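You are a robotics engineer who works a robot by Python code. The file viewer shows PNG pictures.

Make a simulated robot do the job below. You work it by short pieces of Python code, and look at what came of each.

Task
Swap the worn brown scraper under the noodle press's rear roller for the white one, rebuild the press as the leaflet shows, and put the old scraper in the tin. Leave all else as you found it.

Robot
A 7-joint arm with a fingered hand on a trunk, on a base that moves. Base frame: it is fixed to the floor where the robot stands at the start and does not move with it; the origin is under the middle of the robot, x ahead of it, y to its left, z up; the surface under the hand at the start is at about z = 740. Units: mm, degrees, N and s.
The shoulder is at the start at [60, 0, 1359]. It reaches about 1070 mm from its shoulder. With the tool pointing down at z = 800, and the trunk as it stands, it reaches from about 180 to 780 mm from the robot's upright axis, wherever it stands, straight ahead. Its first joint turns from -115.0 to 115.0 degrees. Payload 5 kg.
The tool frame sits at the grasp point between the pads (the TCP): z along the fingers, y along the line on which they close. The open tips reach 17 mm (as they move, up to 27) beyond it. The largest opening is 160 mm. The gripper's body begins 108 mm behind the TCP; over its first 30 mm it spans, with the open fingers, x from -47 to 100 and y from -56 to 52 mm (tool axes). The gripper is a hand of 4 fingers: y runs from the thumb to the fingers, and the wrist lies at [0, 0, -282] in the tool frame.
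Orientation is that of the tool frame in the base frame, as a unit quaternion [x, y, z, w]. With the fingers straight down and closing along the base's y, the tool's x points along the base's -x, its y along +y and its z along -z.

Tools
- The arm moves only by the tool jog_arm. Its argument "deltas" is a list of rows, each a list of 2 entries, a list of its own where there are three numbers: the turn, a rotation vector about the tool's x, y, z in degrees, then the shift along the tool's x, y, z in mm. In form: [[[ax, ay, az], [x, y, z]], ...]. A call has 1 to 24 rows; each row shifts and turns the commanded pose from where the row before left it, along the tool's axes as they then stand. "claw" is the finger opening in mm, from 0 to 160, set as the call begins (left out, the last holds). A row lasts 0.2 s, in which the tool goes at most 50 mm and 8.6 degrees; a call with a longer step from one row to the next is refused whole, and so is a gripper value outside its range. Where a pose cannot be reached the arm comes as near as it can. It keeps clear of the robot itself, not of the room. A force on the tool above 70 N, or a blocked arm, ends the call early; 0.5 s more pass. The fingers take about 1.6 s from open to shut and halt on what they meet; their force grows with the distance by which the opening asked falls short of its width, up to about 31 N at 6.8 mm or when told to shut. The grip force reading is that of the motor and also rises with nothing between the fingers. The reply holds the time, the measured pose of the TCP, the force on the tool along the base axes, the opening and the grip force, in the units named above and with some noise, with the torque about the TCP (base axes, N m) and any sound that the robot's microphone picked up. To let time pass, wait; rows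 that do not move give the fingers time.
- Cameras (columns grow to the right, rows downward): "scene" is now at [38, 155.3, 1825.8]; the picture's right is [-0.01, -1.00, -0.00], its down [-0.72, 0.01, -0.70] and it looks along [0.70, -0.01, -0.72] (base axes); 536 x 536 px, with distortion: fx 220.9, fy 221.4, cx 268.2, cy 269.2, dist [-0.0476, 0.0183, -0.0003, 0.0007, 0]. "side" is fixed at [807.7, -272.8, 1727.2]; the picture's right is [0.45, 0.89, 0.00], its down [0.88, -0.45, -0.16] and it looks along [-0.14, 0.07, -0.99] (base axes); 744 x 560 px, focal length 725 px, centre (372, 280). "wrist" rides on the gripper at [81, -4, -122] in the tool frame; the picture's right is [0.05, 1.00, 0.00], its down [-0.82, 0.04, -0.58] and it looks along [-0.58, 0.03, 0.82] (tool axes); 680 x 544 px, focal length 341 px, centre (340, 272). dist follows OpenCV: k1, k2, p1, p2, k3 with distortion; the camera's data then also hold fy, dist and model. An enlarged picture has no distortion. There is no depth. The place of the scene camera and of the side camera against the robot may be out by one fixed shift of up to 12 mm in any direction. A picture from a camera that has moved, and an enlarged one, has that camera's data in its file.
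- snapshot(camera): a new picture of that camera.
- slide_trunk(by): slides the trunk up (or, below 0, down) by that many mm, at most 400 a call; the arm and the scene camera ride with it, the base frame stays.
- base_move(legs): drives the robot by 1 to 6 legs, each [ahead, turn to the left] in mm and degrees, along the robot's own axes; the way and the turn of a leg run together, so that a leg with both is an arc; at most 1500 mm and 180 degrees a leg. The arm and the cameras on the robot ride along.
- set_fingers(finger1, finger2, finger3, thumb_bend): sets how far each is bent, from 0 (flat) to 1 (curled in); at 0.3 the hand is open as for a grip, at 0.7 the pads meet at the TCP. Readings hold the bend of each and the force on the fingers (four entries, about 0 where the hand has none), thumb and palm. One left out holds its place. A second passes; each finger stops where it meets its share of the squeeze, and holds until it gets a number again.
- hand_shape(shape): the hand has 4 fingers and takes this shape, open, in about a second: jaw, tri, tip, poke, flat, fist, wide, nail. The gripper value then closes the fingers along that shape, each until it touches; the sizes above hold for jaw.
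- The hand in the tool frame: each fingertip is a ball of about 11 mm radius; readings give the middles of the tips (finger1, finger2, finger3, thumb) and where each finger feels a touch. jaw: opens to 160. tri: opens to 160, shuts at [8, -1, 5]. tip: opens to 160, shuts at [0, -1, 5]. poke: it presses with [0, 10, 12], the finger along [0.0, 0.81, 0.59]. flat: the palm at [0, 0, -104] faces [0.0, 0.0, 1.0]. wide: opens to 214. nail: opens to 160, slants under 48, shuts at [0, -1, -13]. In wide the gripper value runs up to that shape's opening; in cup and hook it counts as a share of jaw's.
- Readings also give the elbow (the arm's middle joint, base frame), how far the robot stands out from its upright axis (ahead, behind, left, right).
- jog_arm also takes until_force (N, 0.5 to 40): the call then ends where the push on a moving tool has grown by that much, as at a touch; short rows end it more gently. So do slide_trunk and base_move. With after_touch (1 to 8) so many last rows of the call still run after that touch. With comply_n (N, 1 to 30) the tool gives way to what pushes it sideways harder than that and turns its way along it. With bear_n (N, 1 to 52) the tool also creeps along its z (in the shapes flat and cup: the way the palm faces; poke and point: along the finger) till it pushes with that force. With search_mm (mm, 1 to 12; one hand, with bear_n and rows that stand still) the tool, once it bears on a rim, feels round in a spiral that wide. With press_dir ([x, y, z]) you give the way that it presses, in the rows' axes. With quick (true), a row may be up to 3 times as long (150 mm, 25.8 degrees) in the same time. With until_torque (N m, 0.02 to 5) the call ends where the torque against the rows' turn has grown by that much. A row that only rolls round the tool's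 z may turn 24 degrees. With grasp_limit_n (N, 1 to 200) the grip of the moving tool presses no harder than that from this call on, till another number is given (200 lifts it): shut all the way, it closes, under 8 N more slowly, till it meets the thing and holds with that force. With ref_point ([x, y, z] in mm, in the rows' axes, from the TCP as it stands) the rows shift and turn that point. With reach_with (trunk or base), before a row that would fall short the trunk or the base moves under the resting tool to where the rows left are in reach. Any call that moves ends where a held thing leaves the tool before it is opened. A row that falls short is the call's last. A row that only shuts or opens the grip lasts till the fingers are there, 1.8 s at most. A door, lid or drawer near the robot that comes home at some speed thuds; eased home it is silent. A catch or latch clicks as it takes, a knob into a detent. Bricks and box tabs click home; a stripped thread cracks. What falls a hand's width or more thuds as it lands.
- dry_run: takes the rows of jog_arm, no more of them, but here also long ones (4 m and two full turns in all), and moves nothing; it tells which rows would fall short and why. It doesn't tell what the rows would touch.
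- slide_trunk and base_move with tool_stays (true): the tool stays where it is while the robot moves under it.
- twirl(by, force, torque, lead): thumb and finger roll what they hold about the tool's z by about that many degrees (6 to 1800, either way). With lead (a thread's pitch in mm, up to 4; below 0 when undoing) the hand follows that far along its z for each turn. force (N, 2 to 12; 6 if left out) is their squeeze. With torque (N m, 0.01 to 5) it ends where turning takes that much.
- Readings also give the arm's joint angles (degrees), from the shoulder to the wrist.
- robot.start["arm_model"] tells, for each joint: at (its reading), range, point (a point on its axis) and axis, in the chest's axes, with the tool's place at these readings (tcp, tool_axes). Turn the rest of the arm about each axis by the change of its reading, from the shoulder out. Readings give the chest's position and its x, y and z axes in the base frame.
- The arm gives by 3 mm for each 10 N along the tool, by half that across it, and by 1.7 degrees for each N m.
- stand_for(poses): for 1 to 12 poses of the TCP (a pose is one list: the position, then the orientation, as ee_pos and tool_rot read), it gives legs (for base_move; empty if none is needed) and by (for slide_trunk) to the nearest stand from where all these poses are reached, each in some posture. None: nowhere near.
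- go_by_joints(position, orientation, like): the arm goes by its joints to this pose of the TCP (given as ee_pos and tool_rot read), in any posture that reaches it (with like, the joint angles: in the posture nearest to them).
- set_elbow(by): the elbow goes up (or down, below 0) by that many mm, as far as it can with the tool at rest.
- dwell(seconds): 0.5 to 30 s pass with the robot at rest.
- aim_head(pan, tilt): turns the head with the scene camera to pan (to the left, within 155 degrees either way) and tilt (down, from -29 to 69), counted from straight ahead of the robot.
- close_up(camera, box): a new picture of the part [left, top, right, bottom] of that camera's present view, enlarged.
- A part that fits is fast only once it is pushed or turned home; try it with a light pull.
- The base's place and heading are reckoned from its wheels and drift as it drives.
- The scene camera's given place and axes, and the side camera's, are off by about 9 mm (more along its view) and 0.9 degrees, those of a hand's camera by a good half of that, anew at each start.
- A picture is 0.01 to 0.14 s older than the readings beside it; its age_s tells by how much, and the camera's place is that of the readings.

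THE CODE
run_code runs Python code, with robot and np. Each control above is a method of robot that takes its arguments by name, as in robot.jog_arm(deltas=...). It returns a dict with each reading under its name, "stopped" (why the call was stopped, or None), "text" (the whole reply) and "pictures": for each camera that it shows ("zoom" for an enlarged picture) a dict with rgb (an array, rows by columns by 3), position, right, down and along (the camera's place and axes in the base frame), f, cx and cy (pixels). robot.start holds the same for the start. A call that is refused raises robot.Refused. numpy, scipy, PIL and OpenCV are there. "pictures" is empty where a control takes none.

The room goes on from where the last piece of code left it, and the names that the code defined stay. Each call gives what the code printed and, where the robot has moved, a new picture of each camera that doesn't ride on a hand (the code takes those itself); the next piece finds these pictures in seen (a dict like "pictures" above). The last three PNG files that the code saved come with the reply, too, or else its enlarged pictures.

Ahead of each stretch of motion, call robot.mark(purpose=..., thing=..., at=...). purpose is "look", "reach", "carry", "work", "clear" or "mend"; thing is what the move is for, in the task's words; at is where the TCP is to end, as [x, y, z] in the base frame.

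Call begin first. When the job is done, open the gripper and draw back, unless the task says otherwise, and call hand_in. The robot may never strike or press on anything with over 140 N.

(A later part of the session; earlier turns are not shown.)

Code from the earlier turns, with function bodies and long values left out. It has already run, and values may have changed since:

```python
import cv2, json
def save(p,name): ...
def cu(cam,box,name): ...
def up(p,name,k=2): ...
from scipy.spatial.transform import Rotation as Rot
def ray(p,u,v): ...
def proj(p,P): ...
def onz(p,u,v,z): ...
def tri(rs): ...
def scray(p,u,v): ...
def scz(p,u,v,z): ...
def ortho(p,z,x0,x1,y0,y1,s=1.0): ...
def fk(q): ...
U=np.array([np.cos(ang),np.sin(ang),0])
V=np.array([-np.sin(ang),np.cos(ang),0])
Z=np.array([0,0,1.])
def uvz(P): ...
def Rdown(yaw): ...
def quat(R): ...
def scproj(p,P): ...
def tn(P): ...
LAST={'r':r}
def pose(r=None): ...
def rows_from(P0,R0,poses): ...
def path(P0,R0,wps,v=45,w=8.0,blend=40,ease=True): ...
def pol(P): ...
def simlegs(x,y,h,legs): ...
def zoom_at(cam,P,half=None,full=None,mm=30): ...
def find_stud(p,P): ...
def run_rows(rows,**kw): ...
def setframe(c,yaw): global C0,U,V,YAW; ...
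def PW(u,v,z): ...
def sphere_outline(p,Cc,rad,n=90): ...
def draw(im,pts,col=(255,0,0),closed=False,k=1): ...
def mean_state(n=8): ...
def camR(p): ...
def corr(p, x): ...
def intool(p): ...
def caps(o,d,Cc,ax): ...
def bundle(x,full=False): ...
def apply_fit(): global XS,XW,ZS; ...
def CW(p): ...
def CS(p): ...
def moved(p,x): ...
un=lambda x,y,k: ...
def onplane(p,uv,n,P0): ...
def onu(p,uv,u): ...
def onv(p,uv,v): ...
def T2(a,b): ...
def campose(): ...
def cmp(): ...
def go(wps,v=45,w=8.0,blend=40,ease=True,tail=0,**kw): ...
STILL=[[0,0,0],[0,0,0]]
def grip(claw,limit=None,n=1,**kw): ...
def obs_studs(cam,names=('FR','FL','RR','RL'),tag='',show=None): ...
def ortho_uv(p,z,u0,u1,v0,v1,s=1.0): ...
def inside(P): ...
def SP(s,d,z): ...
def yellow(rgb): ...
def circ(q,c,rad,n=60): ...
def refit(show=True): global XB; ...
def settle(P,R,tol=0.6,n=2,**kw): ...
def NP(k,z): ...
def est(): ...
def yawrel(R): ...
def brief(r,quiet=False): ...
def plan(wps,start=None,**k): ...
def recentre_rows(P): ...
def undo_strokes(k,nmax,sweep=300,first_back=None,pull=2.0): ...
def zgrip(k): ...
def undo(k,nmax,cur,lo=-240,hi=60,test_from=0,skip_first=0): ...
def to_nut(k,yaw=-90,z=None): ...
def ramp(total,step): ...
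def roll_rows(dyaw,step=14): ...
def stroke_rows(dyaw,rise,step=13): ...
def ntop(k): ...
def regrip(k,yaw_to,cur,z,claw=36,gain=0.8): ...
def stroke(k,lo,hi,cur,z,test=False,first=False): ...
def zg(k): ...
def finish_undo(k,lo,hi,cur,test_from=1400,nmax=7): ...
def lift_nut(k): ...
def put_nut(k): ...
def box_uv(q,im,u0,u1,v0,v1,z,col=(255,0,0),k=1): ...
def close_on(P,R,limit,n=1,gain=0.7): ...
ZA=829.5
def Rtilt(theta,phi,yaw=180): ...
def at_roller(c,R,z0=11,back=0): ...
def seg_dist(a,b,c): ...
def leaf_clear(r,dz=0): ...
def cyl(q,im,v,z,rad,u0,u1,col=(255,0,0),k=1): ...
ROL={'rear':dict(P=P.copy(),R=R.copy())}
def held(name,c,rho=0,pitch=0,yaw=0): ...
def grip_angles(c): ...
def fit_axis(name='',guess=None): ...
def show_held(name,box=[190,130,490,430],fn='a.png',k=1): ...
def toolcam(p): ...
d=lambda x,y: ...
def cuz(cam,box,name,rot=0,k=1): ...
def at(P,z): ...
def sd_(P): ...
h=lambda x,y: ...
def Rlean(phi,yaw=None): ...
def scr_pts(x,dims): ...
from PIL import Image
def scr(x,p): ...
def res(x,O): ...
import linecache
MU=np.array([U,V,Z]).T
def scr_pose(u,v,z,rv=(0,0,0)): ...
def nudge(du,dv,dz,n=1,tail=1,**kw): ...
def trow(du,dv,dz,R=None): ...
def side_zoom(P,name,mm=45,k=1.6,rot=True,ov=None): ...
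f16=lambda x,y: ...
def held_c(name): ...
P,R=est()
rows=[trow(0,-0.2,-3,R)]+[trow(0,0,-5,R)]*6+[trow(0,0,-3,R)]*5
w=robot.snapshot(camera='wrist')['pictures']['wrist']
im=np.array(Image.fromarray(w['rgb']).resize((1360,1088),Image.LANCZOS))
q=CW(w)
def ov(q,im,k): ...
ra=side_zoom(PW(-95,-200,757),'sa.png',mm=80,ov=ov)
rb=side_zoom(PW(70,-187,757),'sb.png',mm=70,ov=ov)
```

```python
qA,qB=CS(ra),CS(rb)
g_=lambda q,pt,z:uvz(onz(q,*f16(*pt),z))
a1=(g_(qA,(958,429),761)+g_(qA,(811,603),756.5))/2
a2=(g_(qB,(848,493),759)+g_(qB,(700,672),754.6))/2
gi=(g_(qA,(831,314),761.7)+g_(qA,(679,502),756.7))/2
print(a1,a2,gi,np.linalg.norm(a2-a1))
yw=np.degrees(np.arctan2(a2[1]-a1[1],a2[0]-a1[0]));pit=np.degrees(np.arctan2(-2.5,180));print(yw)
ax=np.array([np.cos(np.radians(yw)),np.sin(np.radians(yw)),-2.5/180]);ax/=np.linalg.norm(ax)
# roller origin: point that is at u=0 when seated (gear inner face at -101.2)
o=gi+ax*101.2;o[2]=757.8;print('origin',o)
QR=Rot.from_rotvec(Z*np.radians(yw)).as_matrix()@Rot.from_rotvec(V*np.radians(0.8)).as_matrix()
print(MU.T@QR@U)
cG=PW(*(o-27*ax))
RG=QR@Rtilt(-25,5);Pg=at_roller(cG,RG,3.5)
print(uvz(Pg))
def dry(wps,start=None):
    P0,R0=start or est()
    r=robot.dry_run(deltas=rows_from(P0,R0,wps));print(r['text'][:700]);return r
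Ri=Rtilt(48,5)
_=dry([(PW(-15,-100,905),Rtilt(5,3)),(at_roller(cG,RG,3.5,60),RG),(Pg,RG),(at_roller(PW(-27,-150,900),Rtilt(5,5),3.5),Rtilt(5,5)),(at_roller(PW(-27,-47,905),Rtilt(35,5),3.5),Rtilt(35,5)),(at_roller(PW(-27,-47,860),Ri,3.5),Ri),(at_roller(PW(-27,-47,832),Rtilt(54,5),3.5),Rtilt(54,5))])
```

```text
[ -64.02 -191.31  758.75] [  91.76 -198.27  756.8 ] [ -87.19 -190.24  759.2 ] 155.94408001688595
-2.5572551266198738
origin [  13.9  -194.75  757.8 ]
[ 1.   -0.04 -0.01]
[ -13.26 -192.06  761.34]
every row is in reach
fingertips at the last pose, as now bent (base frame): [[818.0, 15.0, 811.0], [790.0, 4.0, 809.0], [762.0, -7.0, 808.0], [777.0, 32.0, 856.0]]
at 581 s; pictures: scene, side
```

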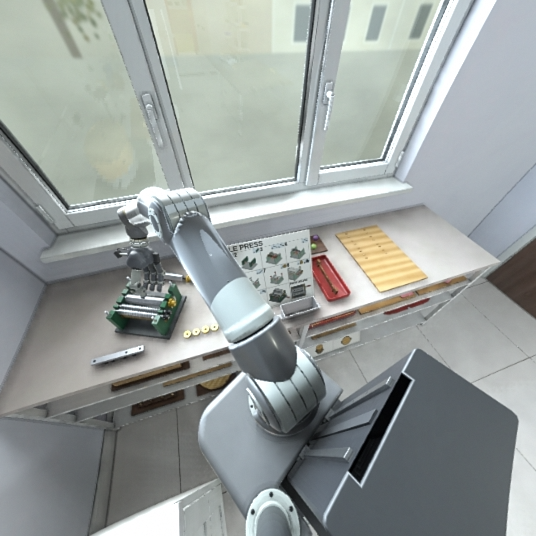

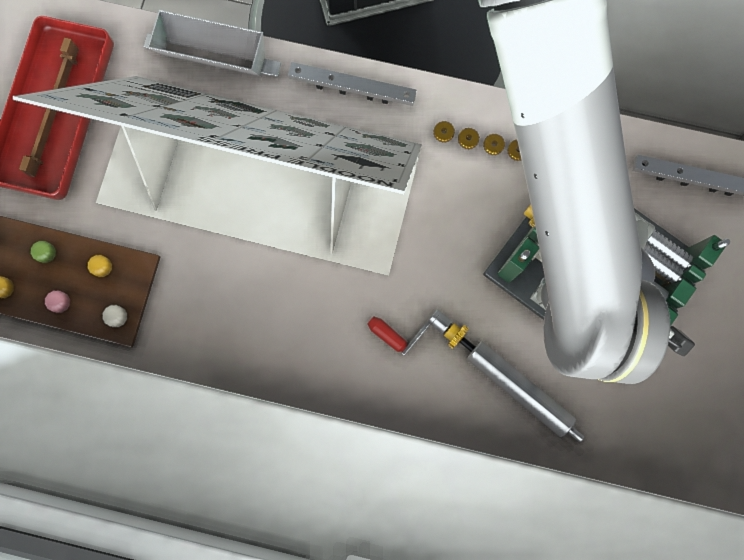

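```python
for ph in (0,2,3.5):
    RG=QR@Rtilt(-2,ph);Pg=at_roller(cG,RG,4.5)
    print(ph)
    _=dry([(PW(-15,-100,905),Rtilt(10,ph)),(at_roller(cG,RG,4.5,60),RG),(Pg,RG),(at_roller(PW(-27,-150,900),Rtilt(5,ph),4.5),Rtilt(5,ph)),(at_roller(PW(-27,-47,905),Rtilt(35,ph),4.5),Rtilt(35,ph)),(at_roller(PW(-27,-47,860),Rtilt(50,ph),4.5),Rtilt(50,ph)),(at_roller(PW(-27,-47,832),Rtilt(54,ph),4.5),Rtilt(54,ph)),(at_roller(PW(-27,-47,832),Rtilt(54,ph),4.5,15),Rtilt(54,ph))])
print(LAST['r']['trunk travel left (down, up)'],LAST['r']['chest position'])
```

```text
0
would fall short: row 8 (row 8: the arm is stretched; short by 9.0 mm and 0.0 degrees; the last pose is in reach with the trunk moved by -50.0 mm; with reach_with the robot looks for a place from which the rows are in reach)
fingertips at the last pose, as now bent (base frame): [[822.0, 5.0, 819.0], [795.0, -8.0, 819.0], [768.0, -21.0, 819.0], [782.0, 20.0, 866.0]]
2
every row is in reach
fingertips at the last pose, as now bent (base frame): [[822.0, 4.0, 819.0], [795.0, -8.0, 819.0], [767.0, -20.0, 818.0], [782.0, 20.0, 866.0]]
3.5
every row is in reach
fingertips at the last pose, as now bent (base frame): [[822.0, 3.0, 820.0], [794.0, -8.0, 819.0], [767.0, -20.0, 818.0], [781.0, 20.0, 866.0]]
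[-732.0, 258.0] [107.8, 119.5, 1123.0]
at 581 s; pictures: scene, side
```

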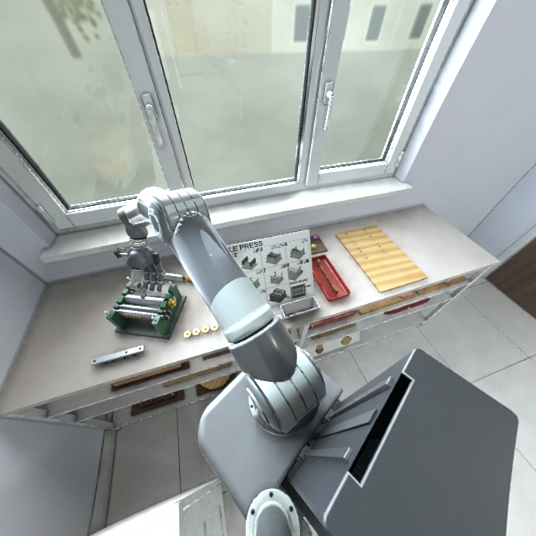

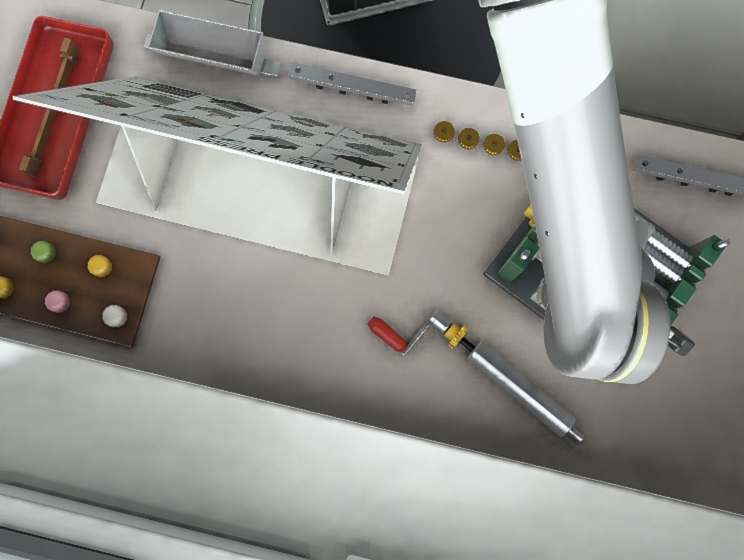

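```python
RG=QR@Rtilt(-2,2.5);Pg=at_roller(cG,RG,4.5)
robot.mark(purpose='reach',thing='rear roller',at=Pg.tolist())
r=go([(PW(-13,-110,872),Rtilt(14,2)),(at_roller(cG,RG,4.5,80),RG),(at_roller(cG,RG,4.5,36),RG)],v=32,w=5,blend=30,claw=42,tail=1)
print(leaf_clear(r))
def cyl2(q,im,c,ax,rad,a0,a1,col=(255,0,0),k=1):
    e1=np.cross(Z,ax);e1/=np.linalg.norm(e1);e2=np.cross(ax,e1)
    for a in(a0,a1): draw(im,[proj(q,c+a*ax+rad*(np.cos(t)*e1+np.sin(t)*e2)) for t in np.linspace(0,2*np.pi,50)],col,False,k)
    d=q['position']-c;dv,dz=d@e1,d@e2;L=np.hypot(dv,dz);a=np.arctan2(dz,dv);b=np.arccos(rad/L)
    for t in(a+b,a-b): draw(im,[proj(q,c+s*ax+rad*(np.cos(t)*e1+np.sin(t)*e2)) for s in np.linspace(a0,a1,8)],col,False,k)
w=robot.snapshot(camera='wrist')['pictures']['wrist']
im=np.array(Image.fromarray(w['rgb']).resize((1360,1088),Image.LANCZOS));q=CW(w)
cyl2(q,im,PW(*o),QR@U,16,-78,78,k=2);cyl2(q,im,PW(*o),QR@U,17.5,-109.2,-101.2,(0,0,255),k=2);Image.fromarray(im).save('w.png')
```

```text
t 583.0 uvz [ -12.6 -191.1  801.6] yaw 177.9 zdir [ 1.5 -2. ] F [ 0.9 -0.1 -0.9] M [ 0.01 -0.03  0.  ] gap 42.0 grip 0.1 ff [0.0, 0.0, 0.0, 0.0, 0.0] q7 34.8 
185.10730866609418
at 583 s; pictures: scene, side, w.png
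```

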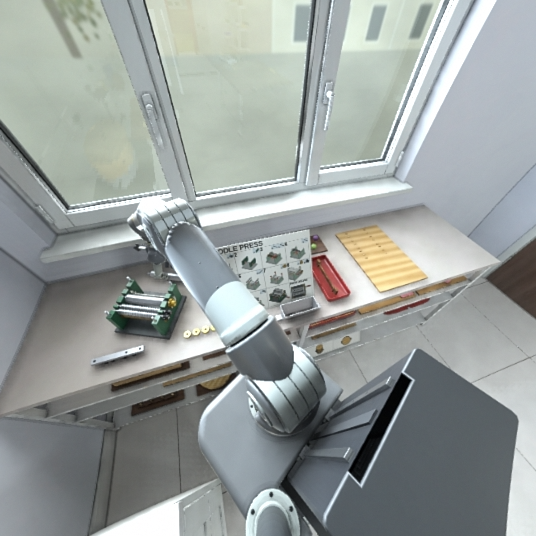

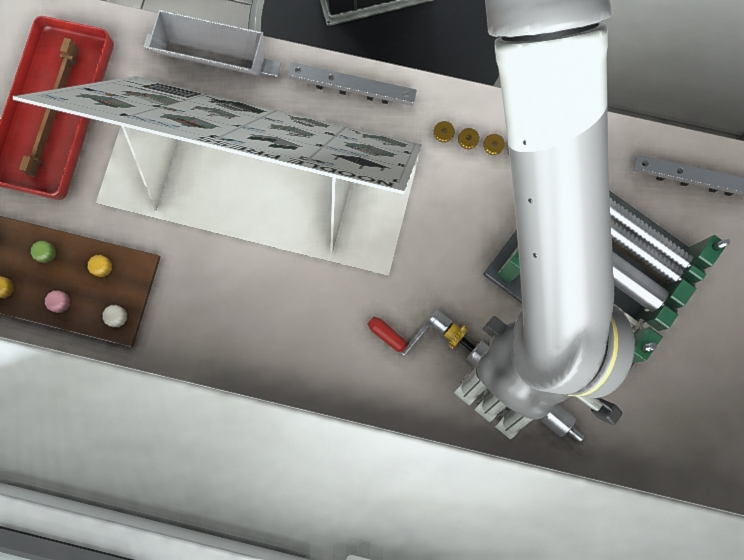

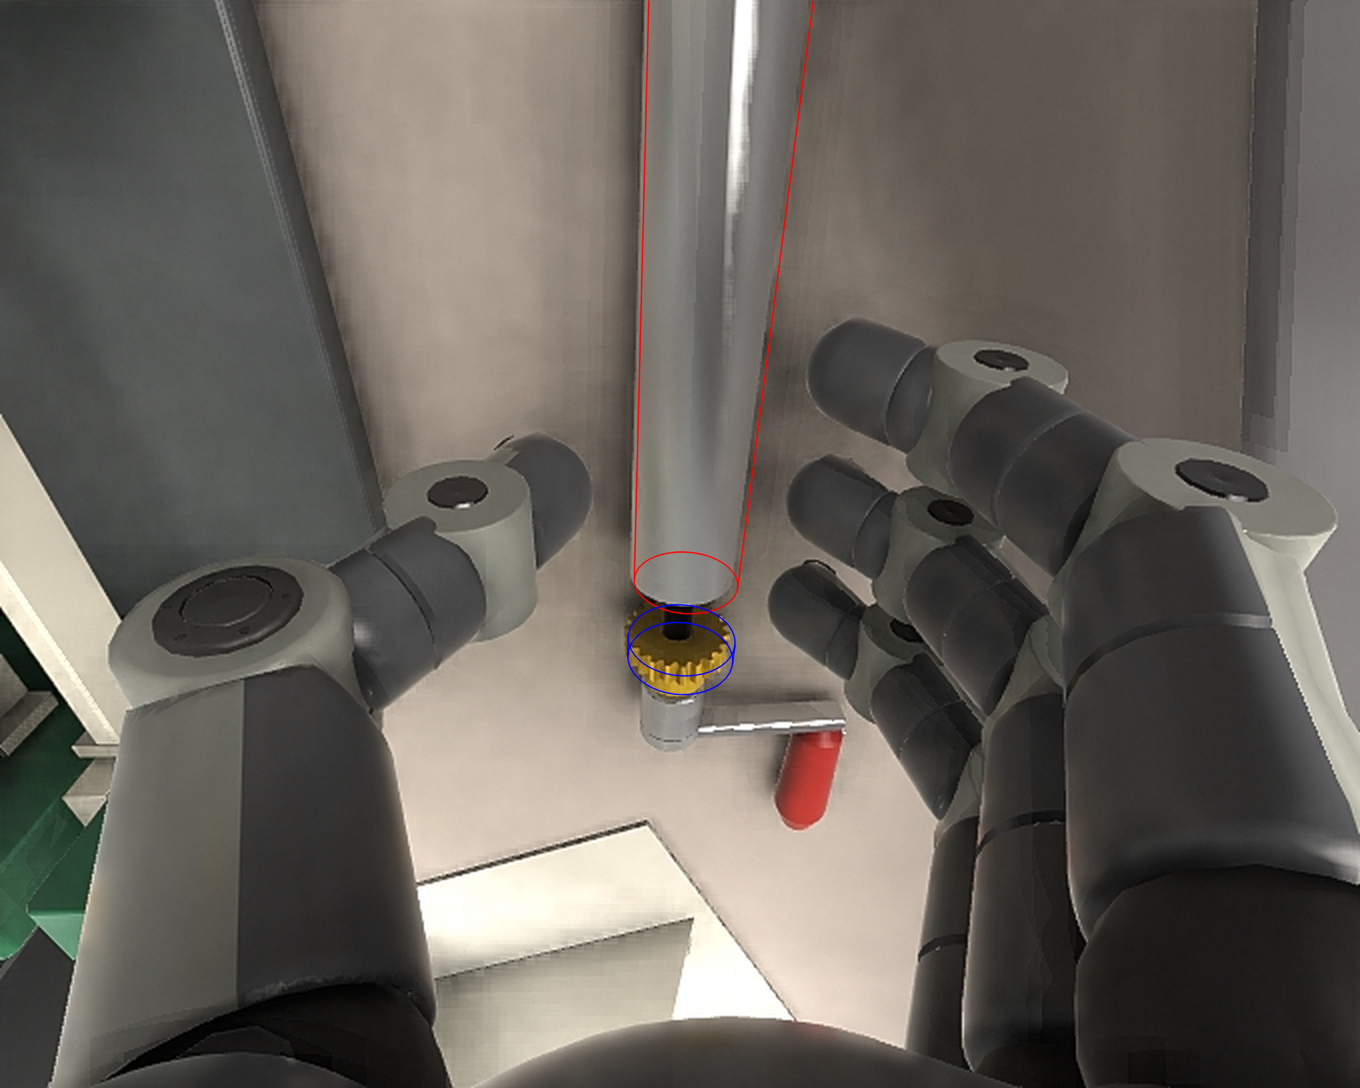

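```python
cG2=cG+2*U+0.8*V
Pg=at_roller(cG2,RG,4.0)
r=go([(at_roller(cG2,RG,4.0,12),RG)],v=14,ease=False)
r=go([(Pg,RG)],v=4,ease=False,until_force=3)
P,R=est();print('roller centre in tool',R.T@(cG2-P))
if (R.T@(cG2-P))[2]<7:
    Pc=Pg.copy();Pc[2]=max(Pg[2],P[2]) if r['stopped'] else Pg[2]
    r=close_on(Pc,RG,31,n=6,gain=0.6);grip_angles(cG2);P,R=est();print('roller centre in tool',R.T@(cG2-P))
    w=robot.snapshot(camera='wrist')['pictures']['wrist']
    im=np.array(Image.fromarray(w['rgb']).resize((1360,1088),Image.LANCZOS));q=CW(w);o2=PW(*o)+2*U+0.8*V
    cyl2(q,im,o2,QR@U,16,-78,78,k=2);cyl2(q,im,o2,QR@U,17.5,-109.2,-101.2,(0,0,255),k=2);Image.fromarray(im).save('w.png')
```

```text
t 583.8 uvz [ -11.7 -191.4  773.2] yaw 177.4 zdir [ 1.5 -1.9] F [ 0.3 -0.3  0.5] M [-0.   -0.03 -0.02] gap 42.0 grip 0.0 ff [0.0, 0.1, 0.0, 0.0, 0.0] q7 35.9 
t 584.9 uvz [ -10.9 -192.3  763.2] yaw 177.4 zdir [ 1.5 -1.9] F [ 0.9 -0.1 -0.9] M [-0.01 -0.   -0.01] gap 42.0 grip 0.0 ff [0.0, 0.0, 0.0, 0.0, 0.0] q7 36.1 
roller centre in tool [-0.31  0.27  5.  ]
t 586.9 uvz [ -11.3 -193.4  762.5] yaw 177.7 zdir [ 1.8 -2.3] F [-0.4 -0.6  0.2] M [-0.01  0.04  0.01] gap 27.1 grip 31.1 ff [9.1, 10.0, 9.1, 0.1, 28.2] q7 36.1 
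   touch [[18.3, -210.4, 757.6], [-10.9, -208.6, 755.9], [-41.7, -207.6, 755.7], [-10.1, -176.1, 758.9]]
   radius 17.7 angle -178 [30.1, 15.5, 6.6]
   radius 16.0 angle -172 [0.8, 14.8, 7.3]
   radius 15.0 angle -171 [-30.0, 15.1, 6.4]
   radius 16.6 angle 2 [0.4, -17.5, 3.0]
roller centre in tool [ 0.07 -0.88  4.35]
at 587 s; pictures: scene, side, w.png
```

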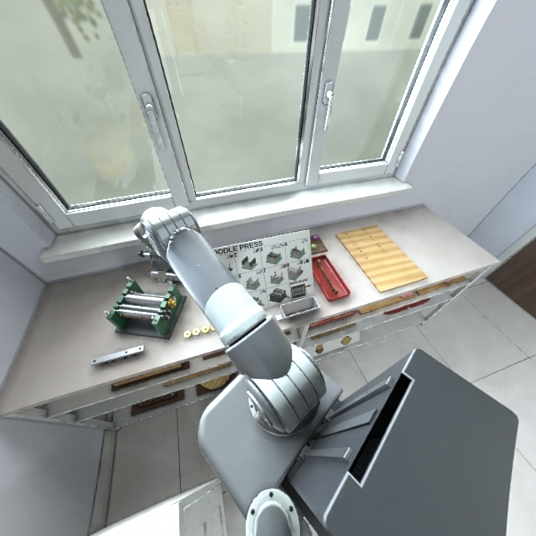

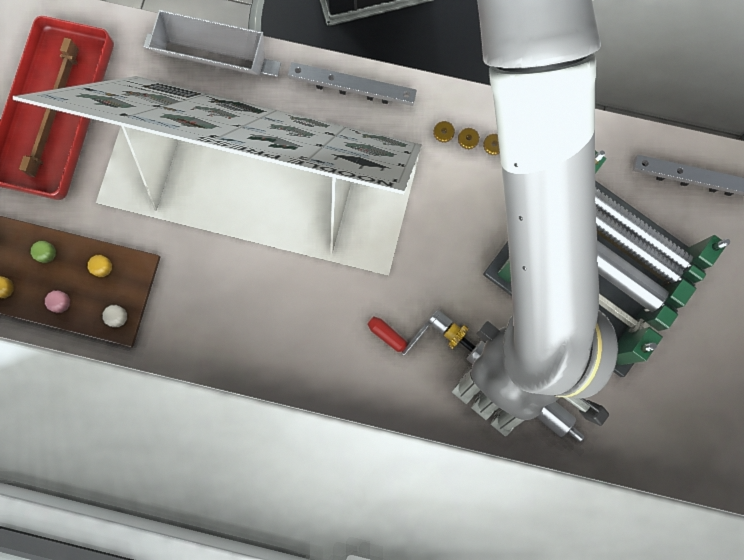

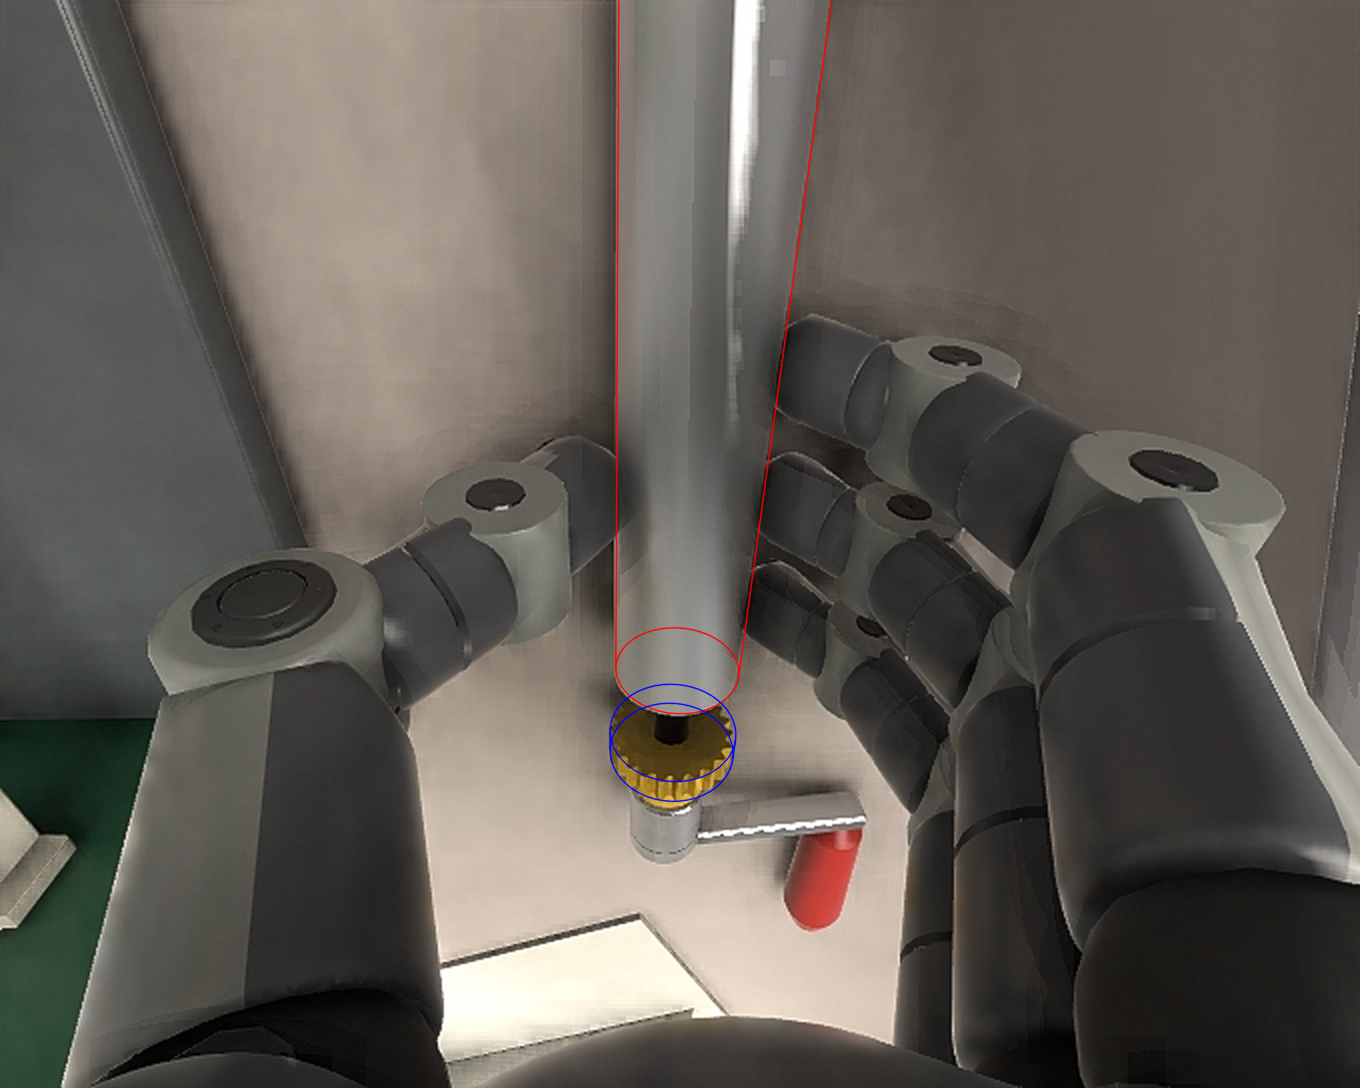

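```python
P,R=est()
RR_={'c':R.T@(o2-P),'R':R.T@QR,'pic':q,'o':o2.copy(),'ax':QR@U}
def rear_pose(u,v,z,rho):
    Rw=Rot.from_rotvec(U*np.radians(rho)).as_matrix();R=Rw@RR_['R'].T
    return PW(u,v,z)-R@RR_['c'],R
def rear_c():
    P,R=est();return P+R@RR_['c'],R@RR_['R']@U
def show_rear(fn='a.png',box=[190,0,530,440],k=1.5):
    p=robot.close_up(camera='wrist',box=box)['pictures']['zoom'];im=cv2.resize(p['rgb'],None,fx=k,fy=k,interpolation=cv2.INTER_CUBIC)
    q=dict(RR_['pic']);q['f'],q['cx'],q['cy']=p['f'],p['cx'],p['cy']
    cyl2(q,im,RR_['o'],RR_['ax'],16,-78,78,k=k);cyl2(q,im,RR_['o'],RR_['ax'],17.5,-109.2,-101.2,(0,0,255),k=k);Image.fromarray(im).save(fn)
robot.mark(purpose='carry',thing='rear roller',at=rear_pose(2,-47,ZA,54)[0].tolist())
r=go([(P+Z*22,R)],v=7,ease=True)
print(r.get('touch'))
tz=[t[2] for t in r.get('touch',[]) if t is not None]
if not r['stopped'] and len(tz)==4:
    r=go([rear_pose(10,-180,850,8),rear_pose(3,-125,902,26),rear_pose(2,-56,900,44),rear_pose(2,-47,876,50)],v=14,w=3.2,blend=14,tail=2)
    print(r.get('touch'),leaf_clear(r));c,a=rear_c();print(uvz(c),MU.T@a)
show_rear()
sa=side_zoom(PW(-110,-47,862),'sa.png',mm=60)
p=zoom_at('scene',PW(-100,-47,860),half=22);up(p,'b.png',2)
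```

```text
t 588.4 uvz [ -10.4 -193.5  784. ] yaw 177.8 zdir [ 1.9 -2.2] F [ 0.2 -0.1 -4.8] M [ 0.04 -0.05 -0.01] gap 27.2 grip 30.6 ff [9.4, 10.1, 8.8, 0.0, 28.4] q7 35.3 
[[30.1, 14.6, 7.2], [0.3, 16.0, 7.3], [-30.1, 15.1, 5.6], [-0.7, -15.8, 3.4]]
t 593.1 uvz [-25.3 -53.2 877.4] yaw 178.1 zdir [ 2.8 47.6] F [ 0.3  0.1 -5.3] M [-0.02 -0.04  0.02] gap 27.1 grip 30.8 ff [10.3, 11.4, 10.1, 0.0, 27.8] q7 2.0 
[[29.7, 16.3, 5.6], [0.8, 15.2, 6.6], [-30.4, 14.9, 5.8], [0.2, -16.0, 2.5]] 133.76161635252174
[  1.92 -49.37 875.15] [1. 0. 0.]
at 593 s; pictures: scene, side, a.png, sa.png, b.png
```

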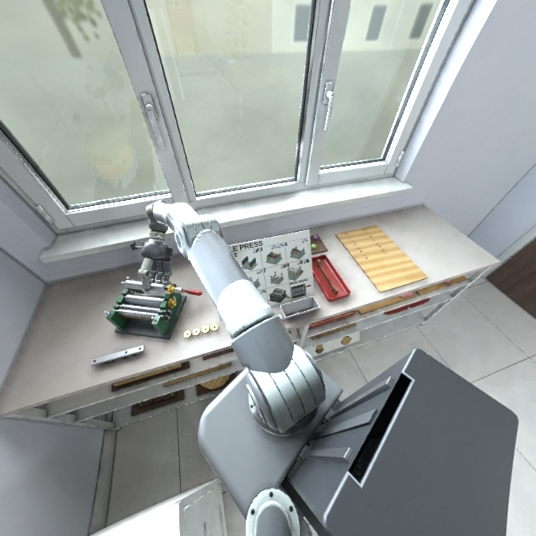

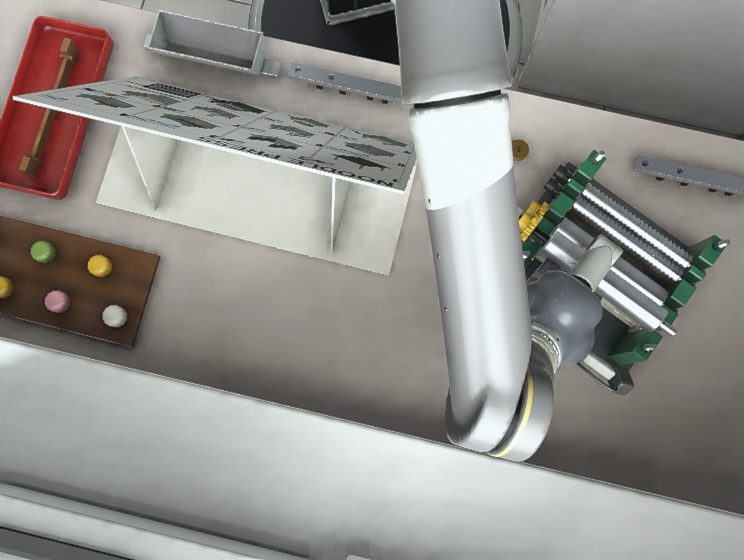

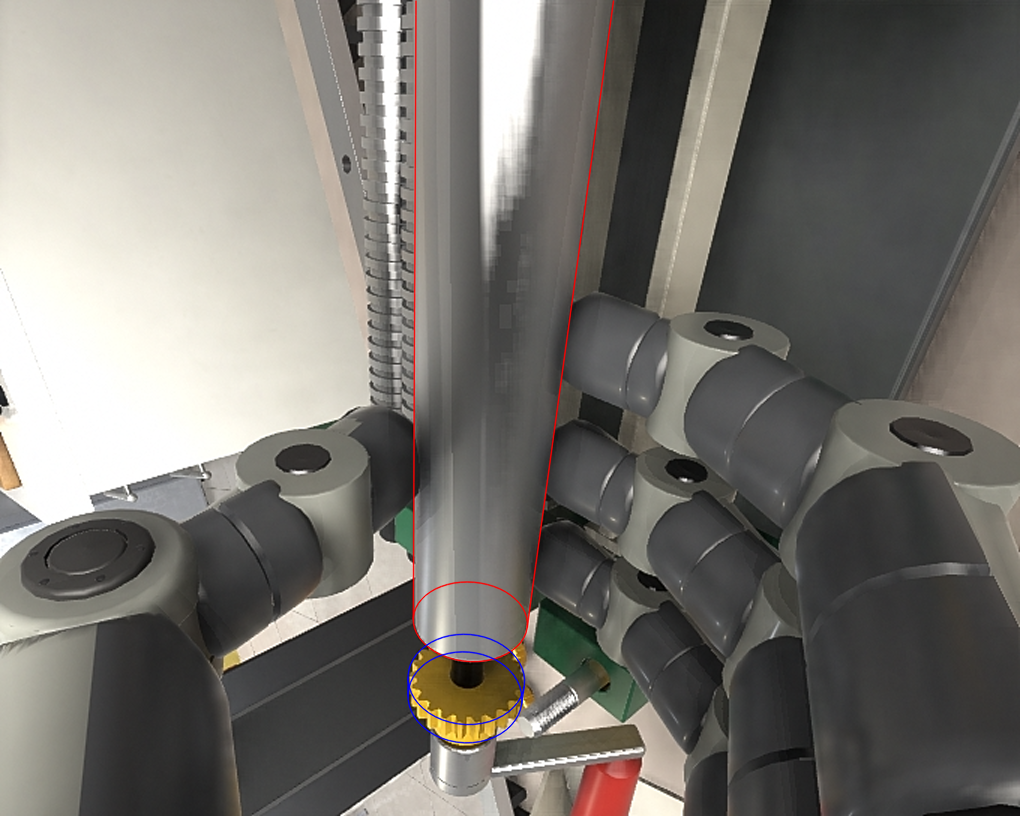

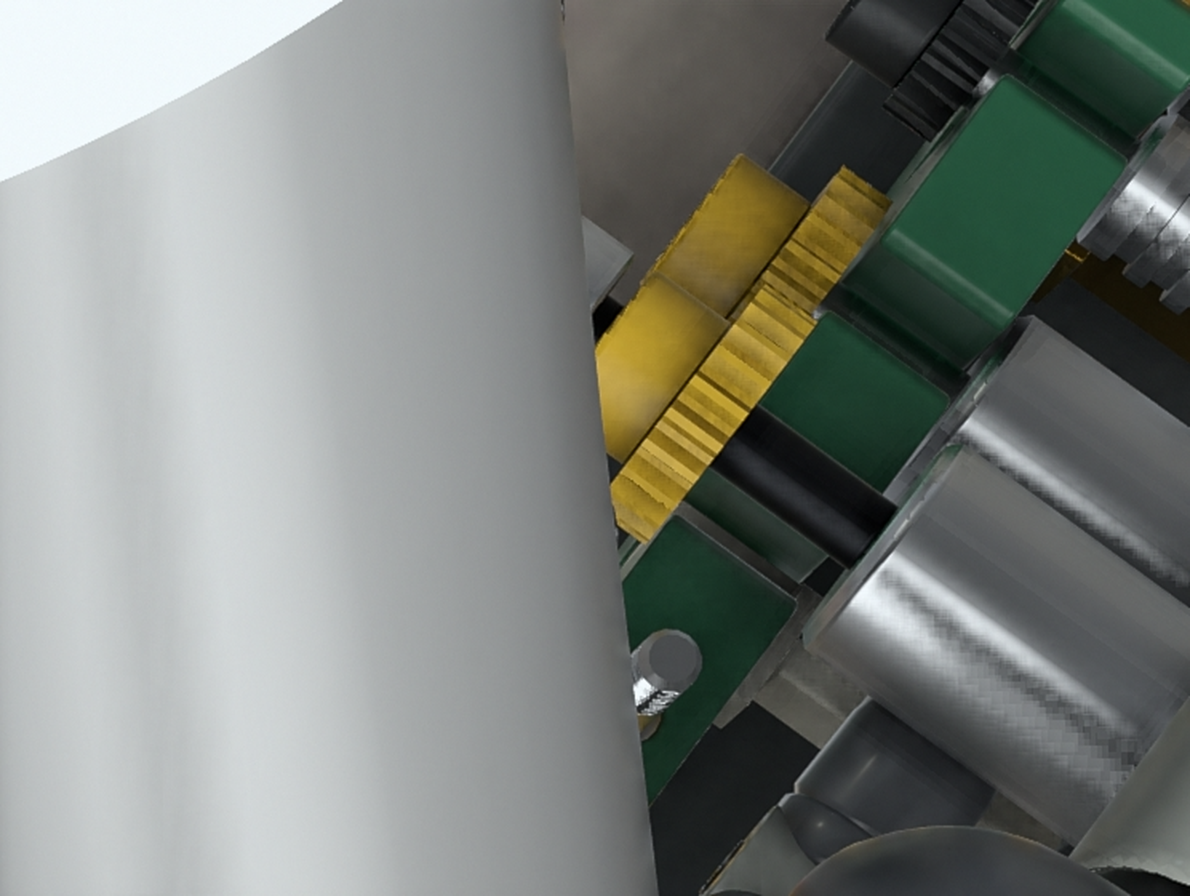

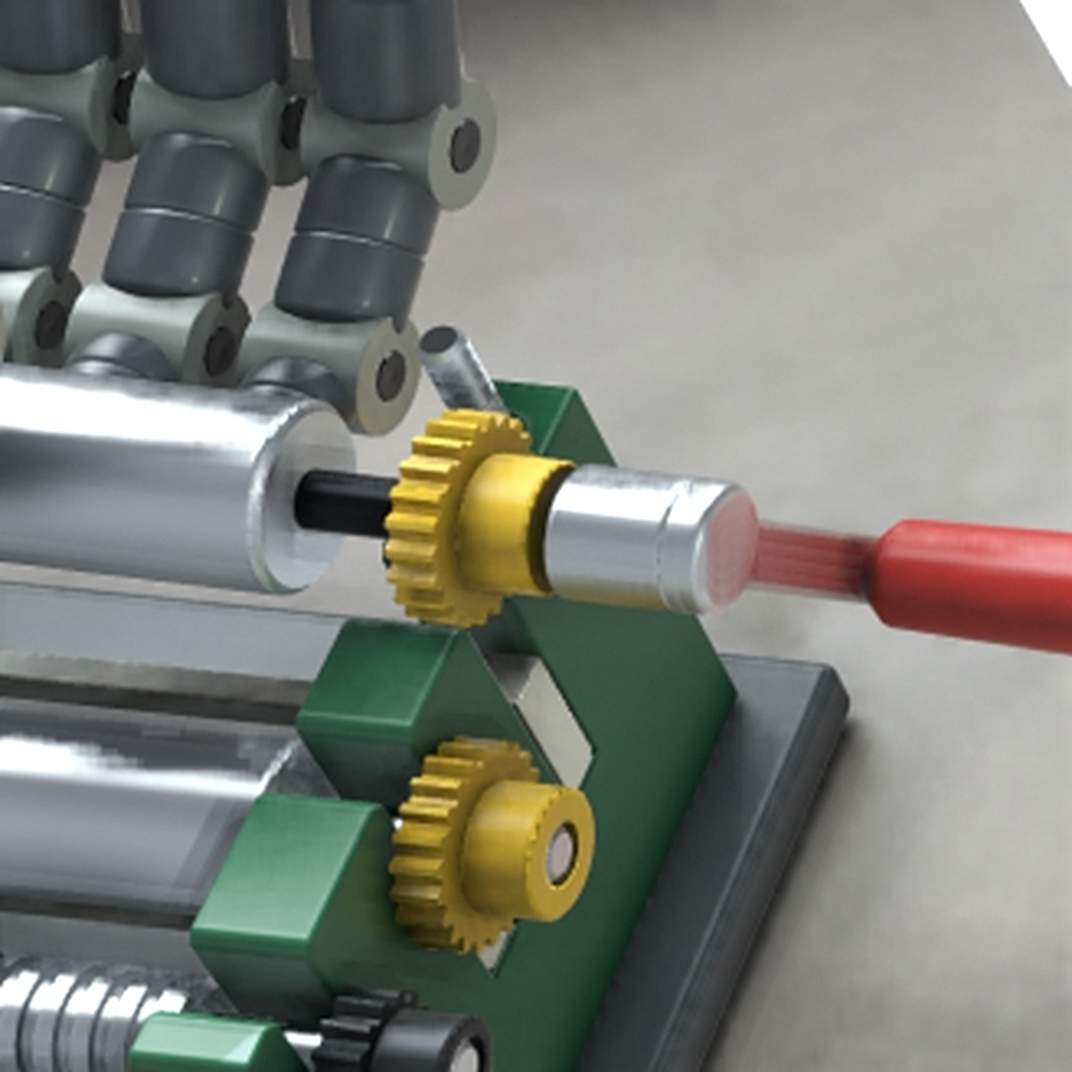

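```python
q=CS(sa)
for nm,pt,z in (('gear inner rear',(648,541),869.7),('gear inner front',(818,322),880.5),('body rear',(805,642),870),('body front',(962,446),880),('shaft rear',(712,465),873.6),('shaft front',(757,406),876.6),('shaft rear',(848,568),873.6),('shaft front',(894,503),876.6),('slot rear wall',(676,515),851.3),('slot rear wall',(797,600),851.3),('plate',(828,312),851.3),('plate',(947,398),851.3),('front gear',(890,203),835)):
    print(nm,np.round(uvz(onz(q,*f16(*pt),z)),1))
sb=side_zoom(PW(88,-47,862),'sb.png',mm=40)
```

```text
gear inner rear [-100.7  -64.2  869.7]
gear inner front [-100.5  -31.8  880.5]
body rear [-77.5 -62.9 870. ]
body front [-77.  -33.7 880. ]
shaft rear [-100.1  -52.6  873.6]
shaft front [-100.1  -43.9  876.6]
shaft rear [-78.9 -53.  873.6]
shaft front [-79.4 -43.7 876.6]
slot rear wall [-99.3 -53.6 851.3]
slot rear wall [-80.5 -53.3 851.3]
plate [-99.4 -19.8 851.3]
plate [-80.6 -19.8 851.3]
front gear [-101.    3.  835.]
at 593 s; pictures: sb.png
```

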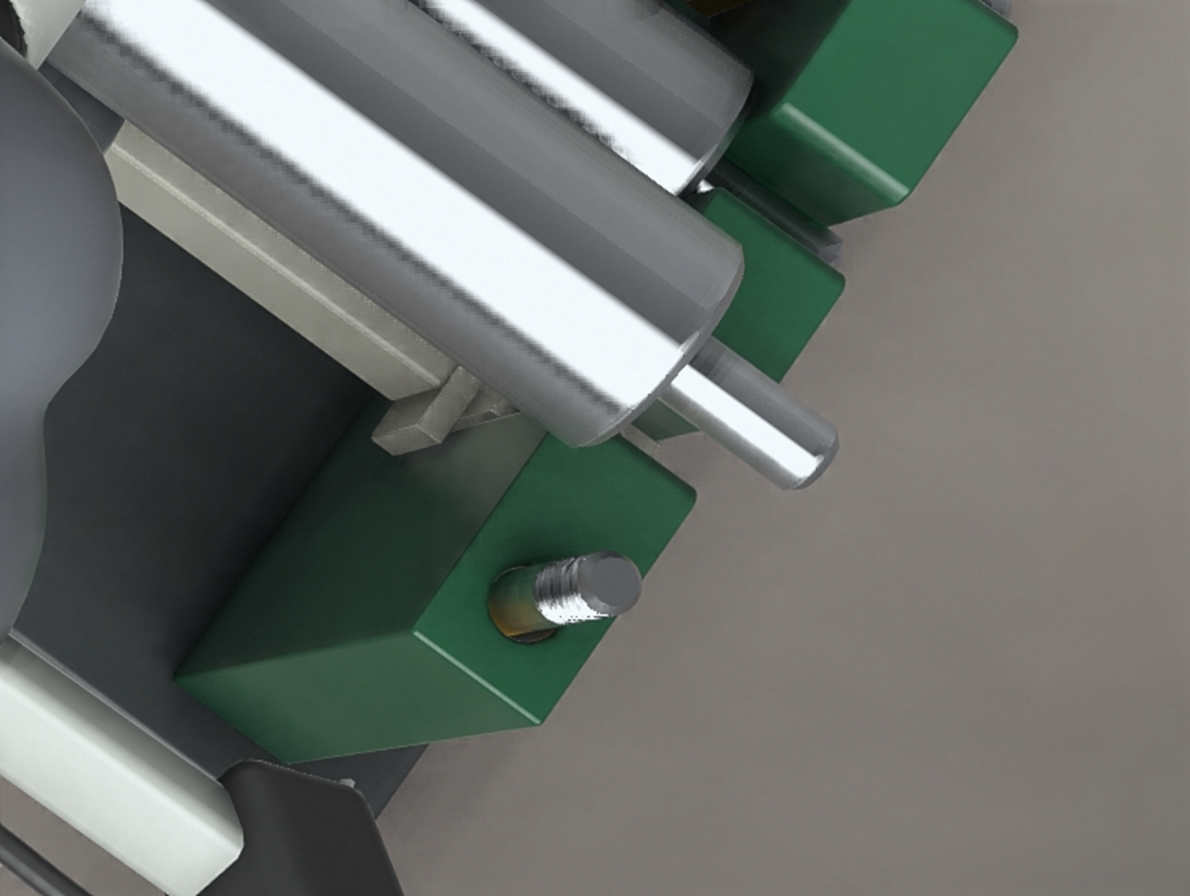

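```python
q=CS(sb)
for nm,pt,z in (('body rear',(573,445),870),('body front',(738,242),880),('shaft rear',(782,488),873.6),('shaft front',(833,425),876.6),('slot rear wall',(694,489),851.3),('slot rear wall',(625,436),851.3),('plate',(720,187),851.3),('plate',(843,278),851.3),('plate in',(416,632),851.3),('plate out',(541,724),851.3)):
    print(nm,np.round(uvz(onz(q,*f16(*pt),z)),1))
```

```text
body rear [ 79.3 -64.  870. ]
body front [ 78.9 -34.1 880. ]
shaft rear [101.6 -53.9 873.6]
shaft front [101.4 -44.7 876.6]
slot rear wall [ 98.9 -53.6 851.3]
slot rear wall [ 88.3 -53.4 851.3]
plate [ 80.2 -19.7 851.3]
plate [ 98.9 -20.  851.3]
plate in [ 81.3 -89.8 851.3]
plate out [100.1 -89.8 851.3]
at 593 s; pictures: none, as the robot has not moved
```

```python
c,a=rear_c();c=uvz(c);P0,R0=est()
def rp2(du,dv,z,drho,dyaw=0.3):
    Q=Rot.from_rotvec(Z*np.radians(dyaw)).as_matrix()@Rot.from_rotvec(U*np.radians(drho)).as_matrix()
    R=Q@R0;return PW(c[0]+du,c[1]+dv,z)-R@RR_['c'],R
poses=[rp2(-0.5,1.2,873.5,0.5,0.2),rp2(-0.8,1.8,871,1)]+[rp2(-0.8,1.8,z,1+min(3,(871-z)*0.15)) for z in (867,863,859,855,851,847)]
r=brief(robot.jog_arm(deltas=rows_from(P0,R0,poses),until_force=4))
cc,a=rear_c();print(uvz(cc),MU.T@a,r.get('touch'))
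show_rear()
sa=side_zoom(PW(-110,-47,850),'sa.png',mm=60)
p=zoom_at('scene',PW(-100,-40,845),half=22);up(p,'b.png',2)
```

```text
t 595.0 uvz [-26.7 -50.7 849.4] yaw 178.1 zdir [ 2.6 51.9] F [-0.5 -1.  -4.9] M [ 0.02 -0.02  0.09] gap 27.1 grip 31.1 ff [10.2, 11.5, 10.9, 0.0, 28.0] q7 -2.3 
[  0.55 -46.69 847.47] [1. 0. 0.] [[29.9, 14.9, 6.1], [0.0, 14.8, 6.8], [-29.6, 16.1, 5.9], [0.1, -15.8, 2.9]]
at 595 s; pictures: scene, side, a.png, sa.png, b.png
```

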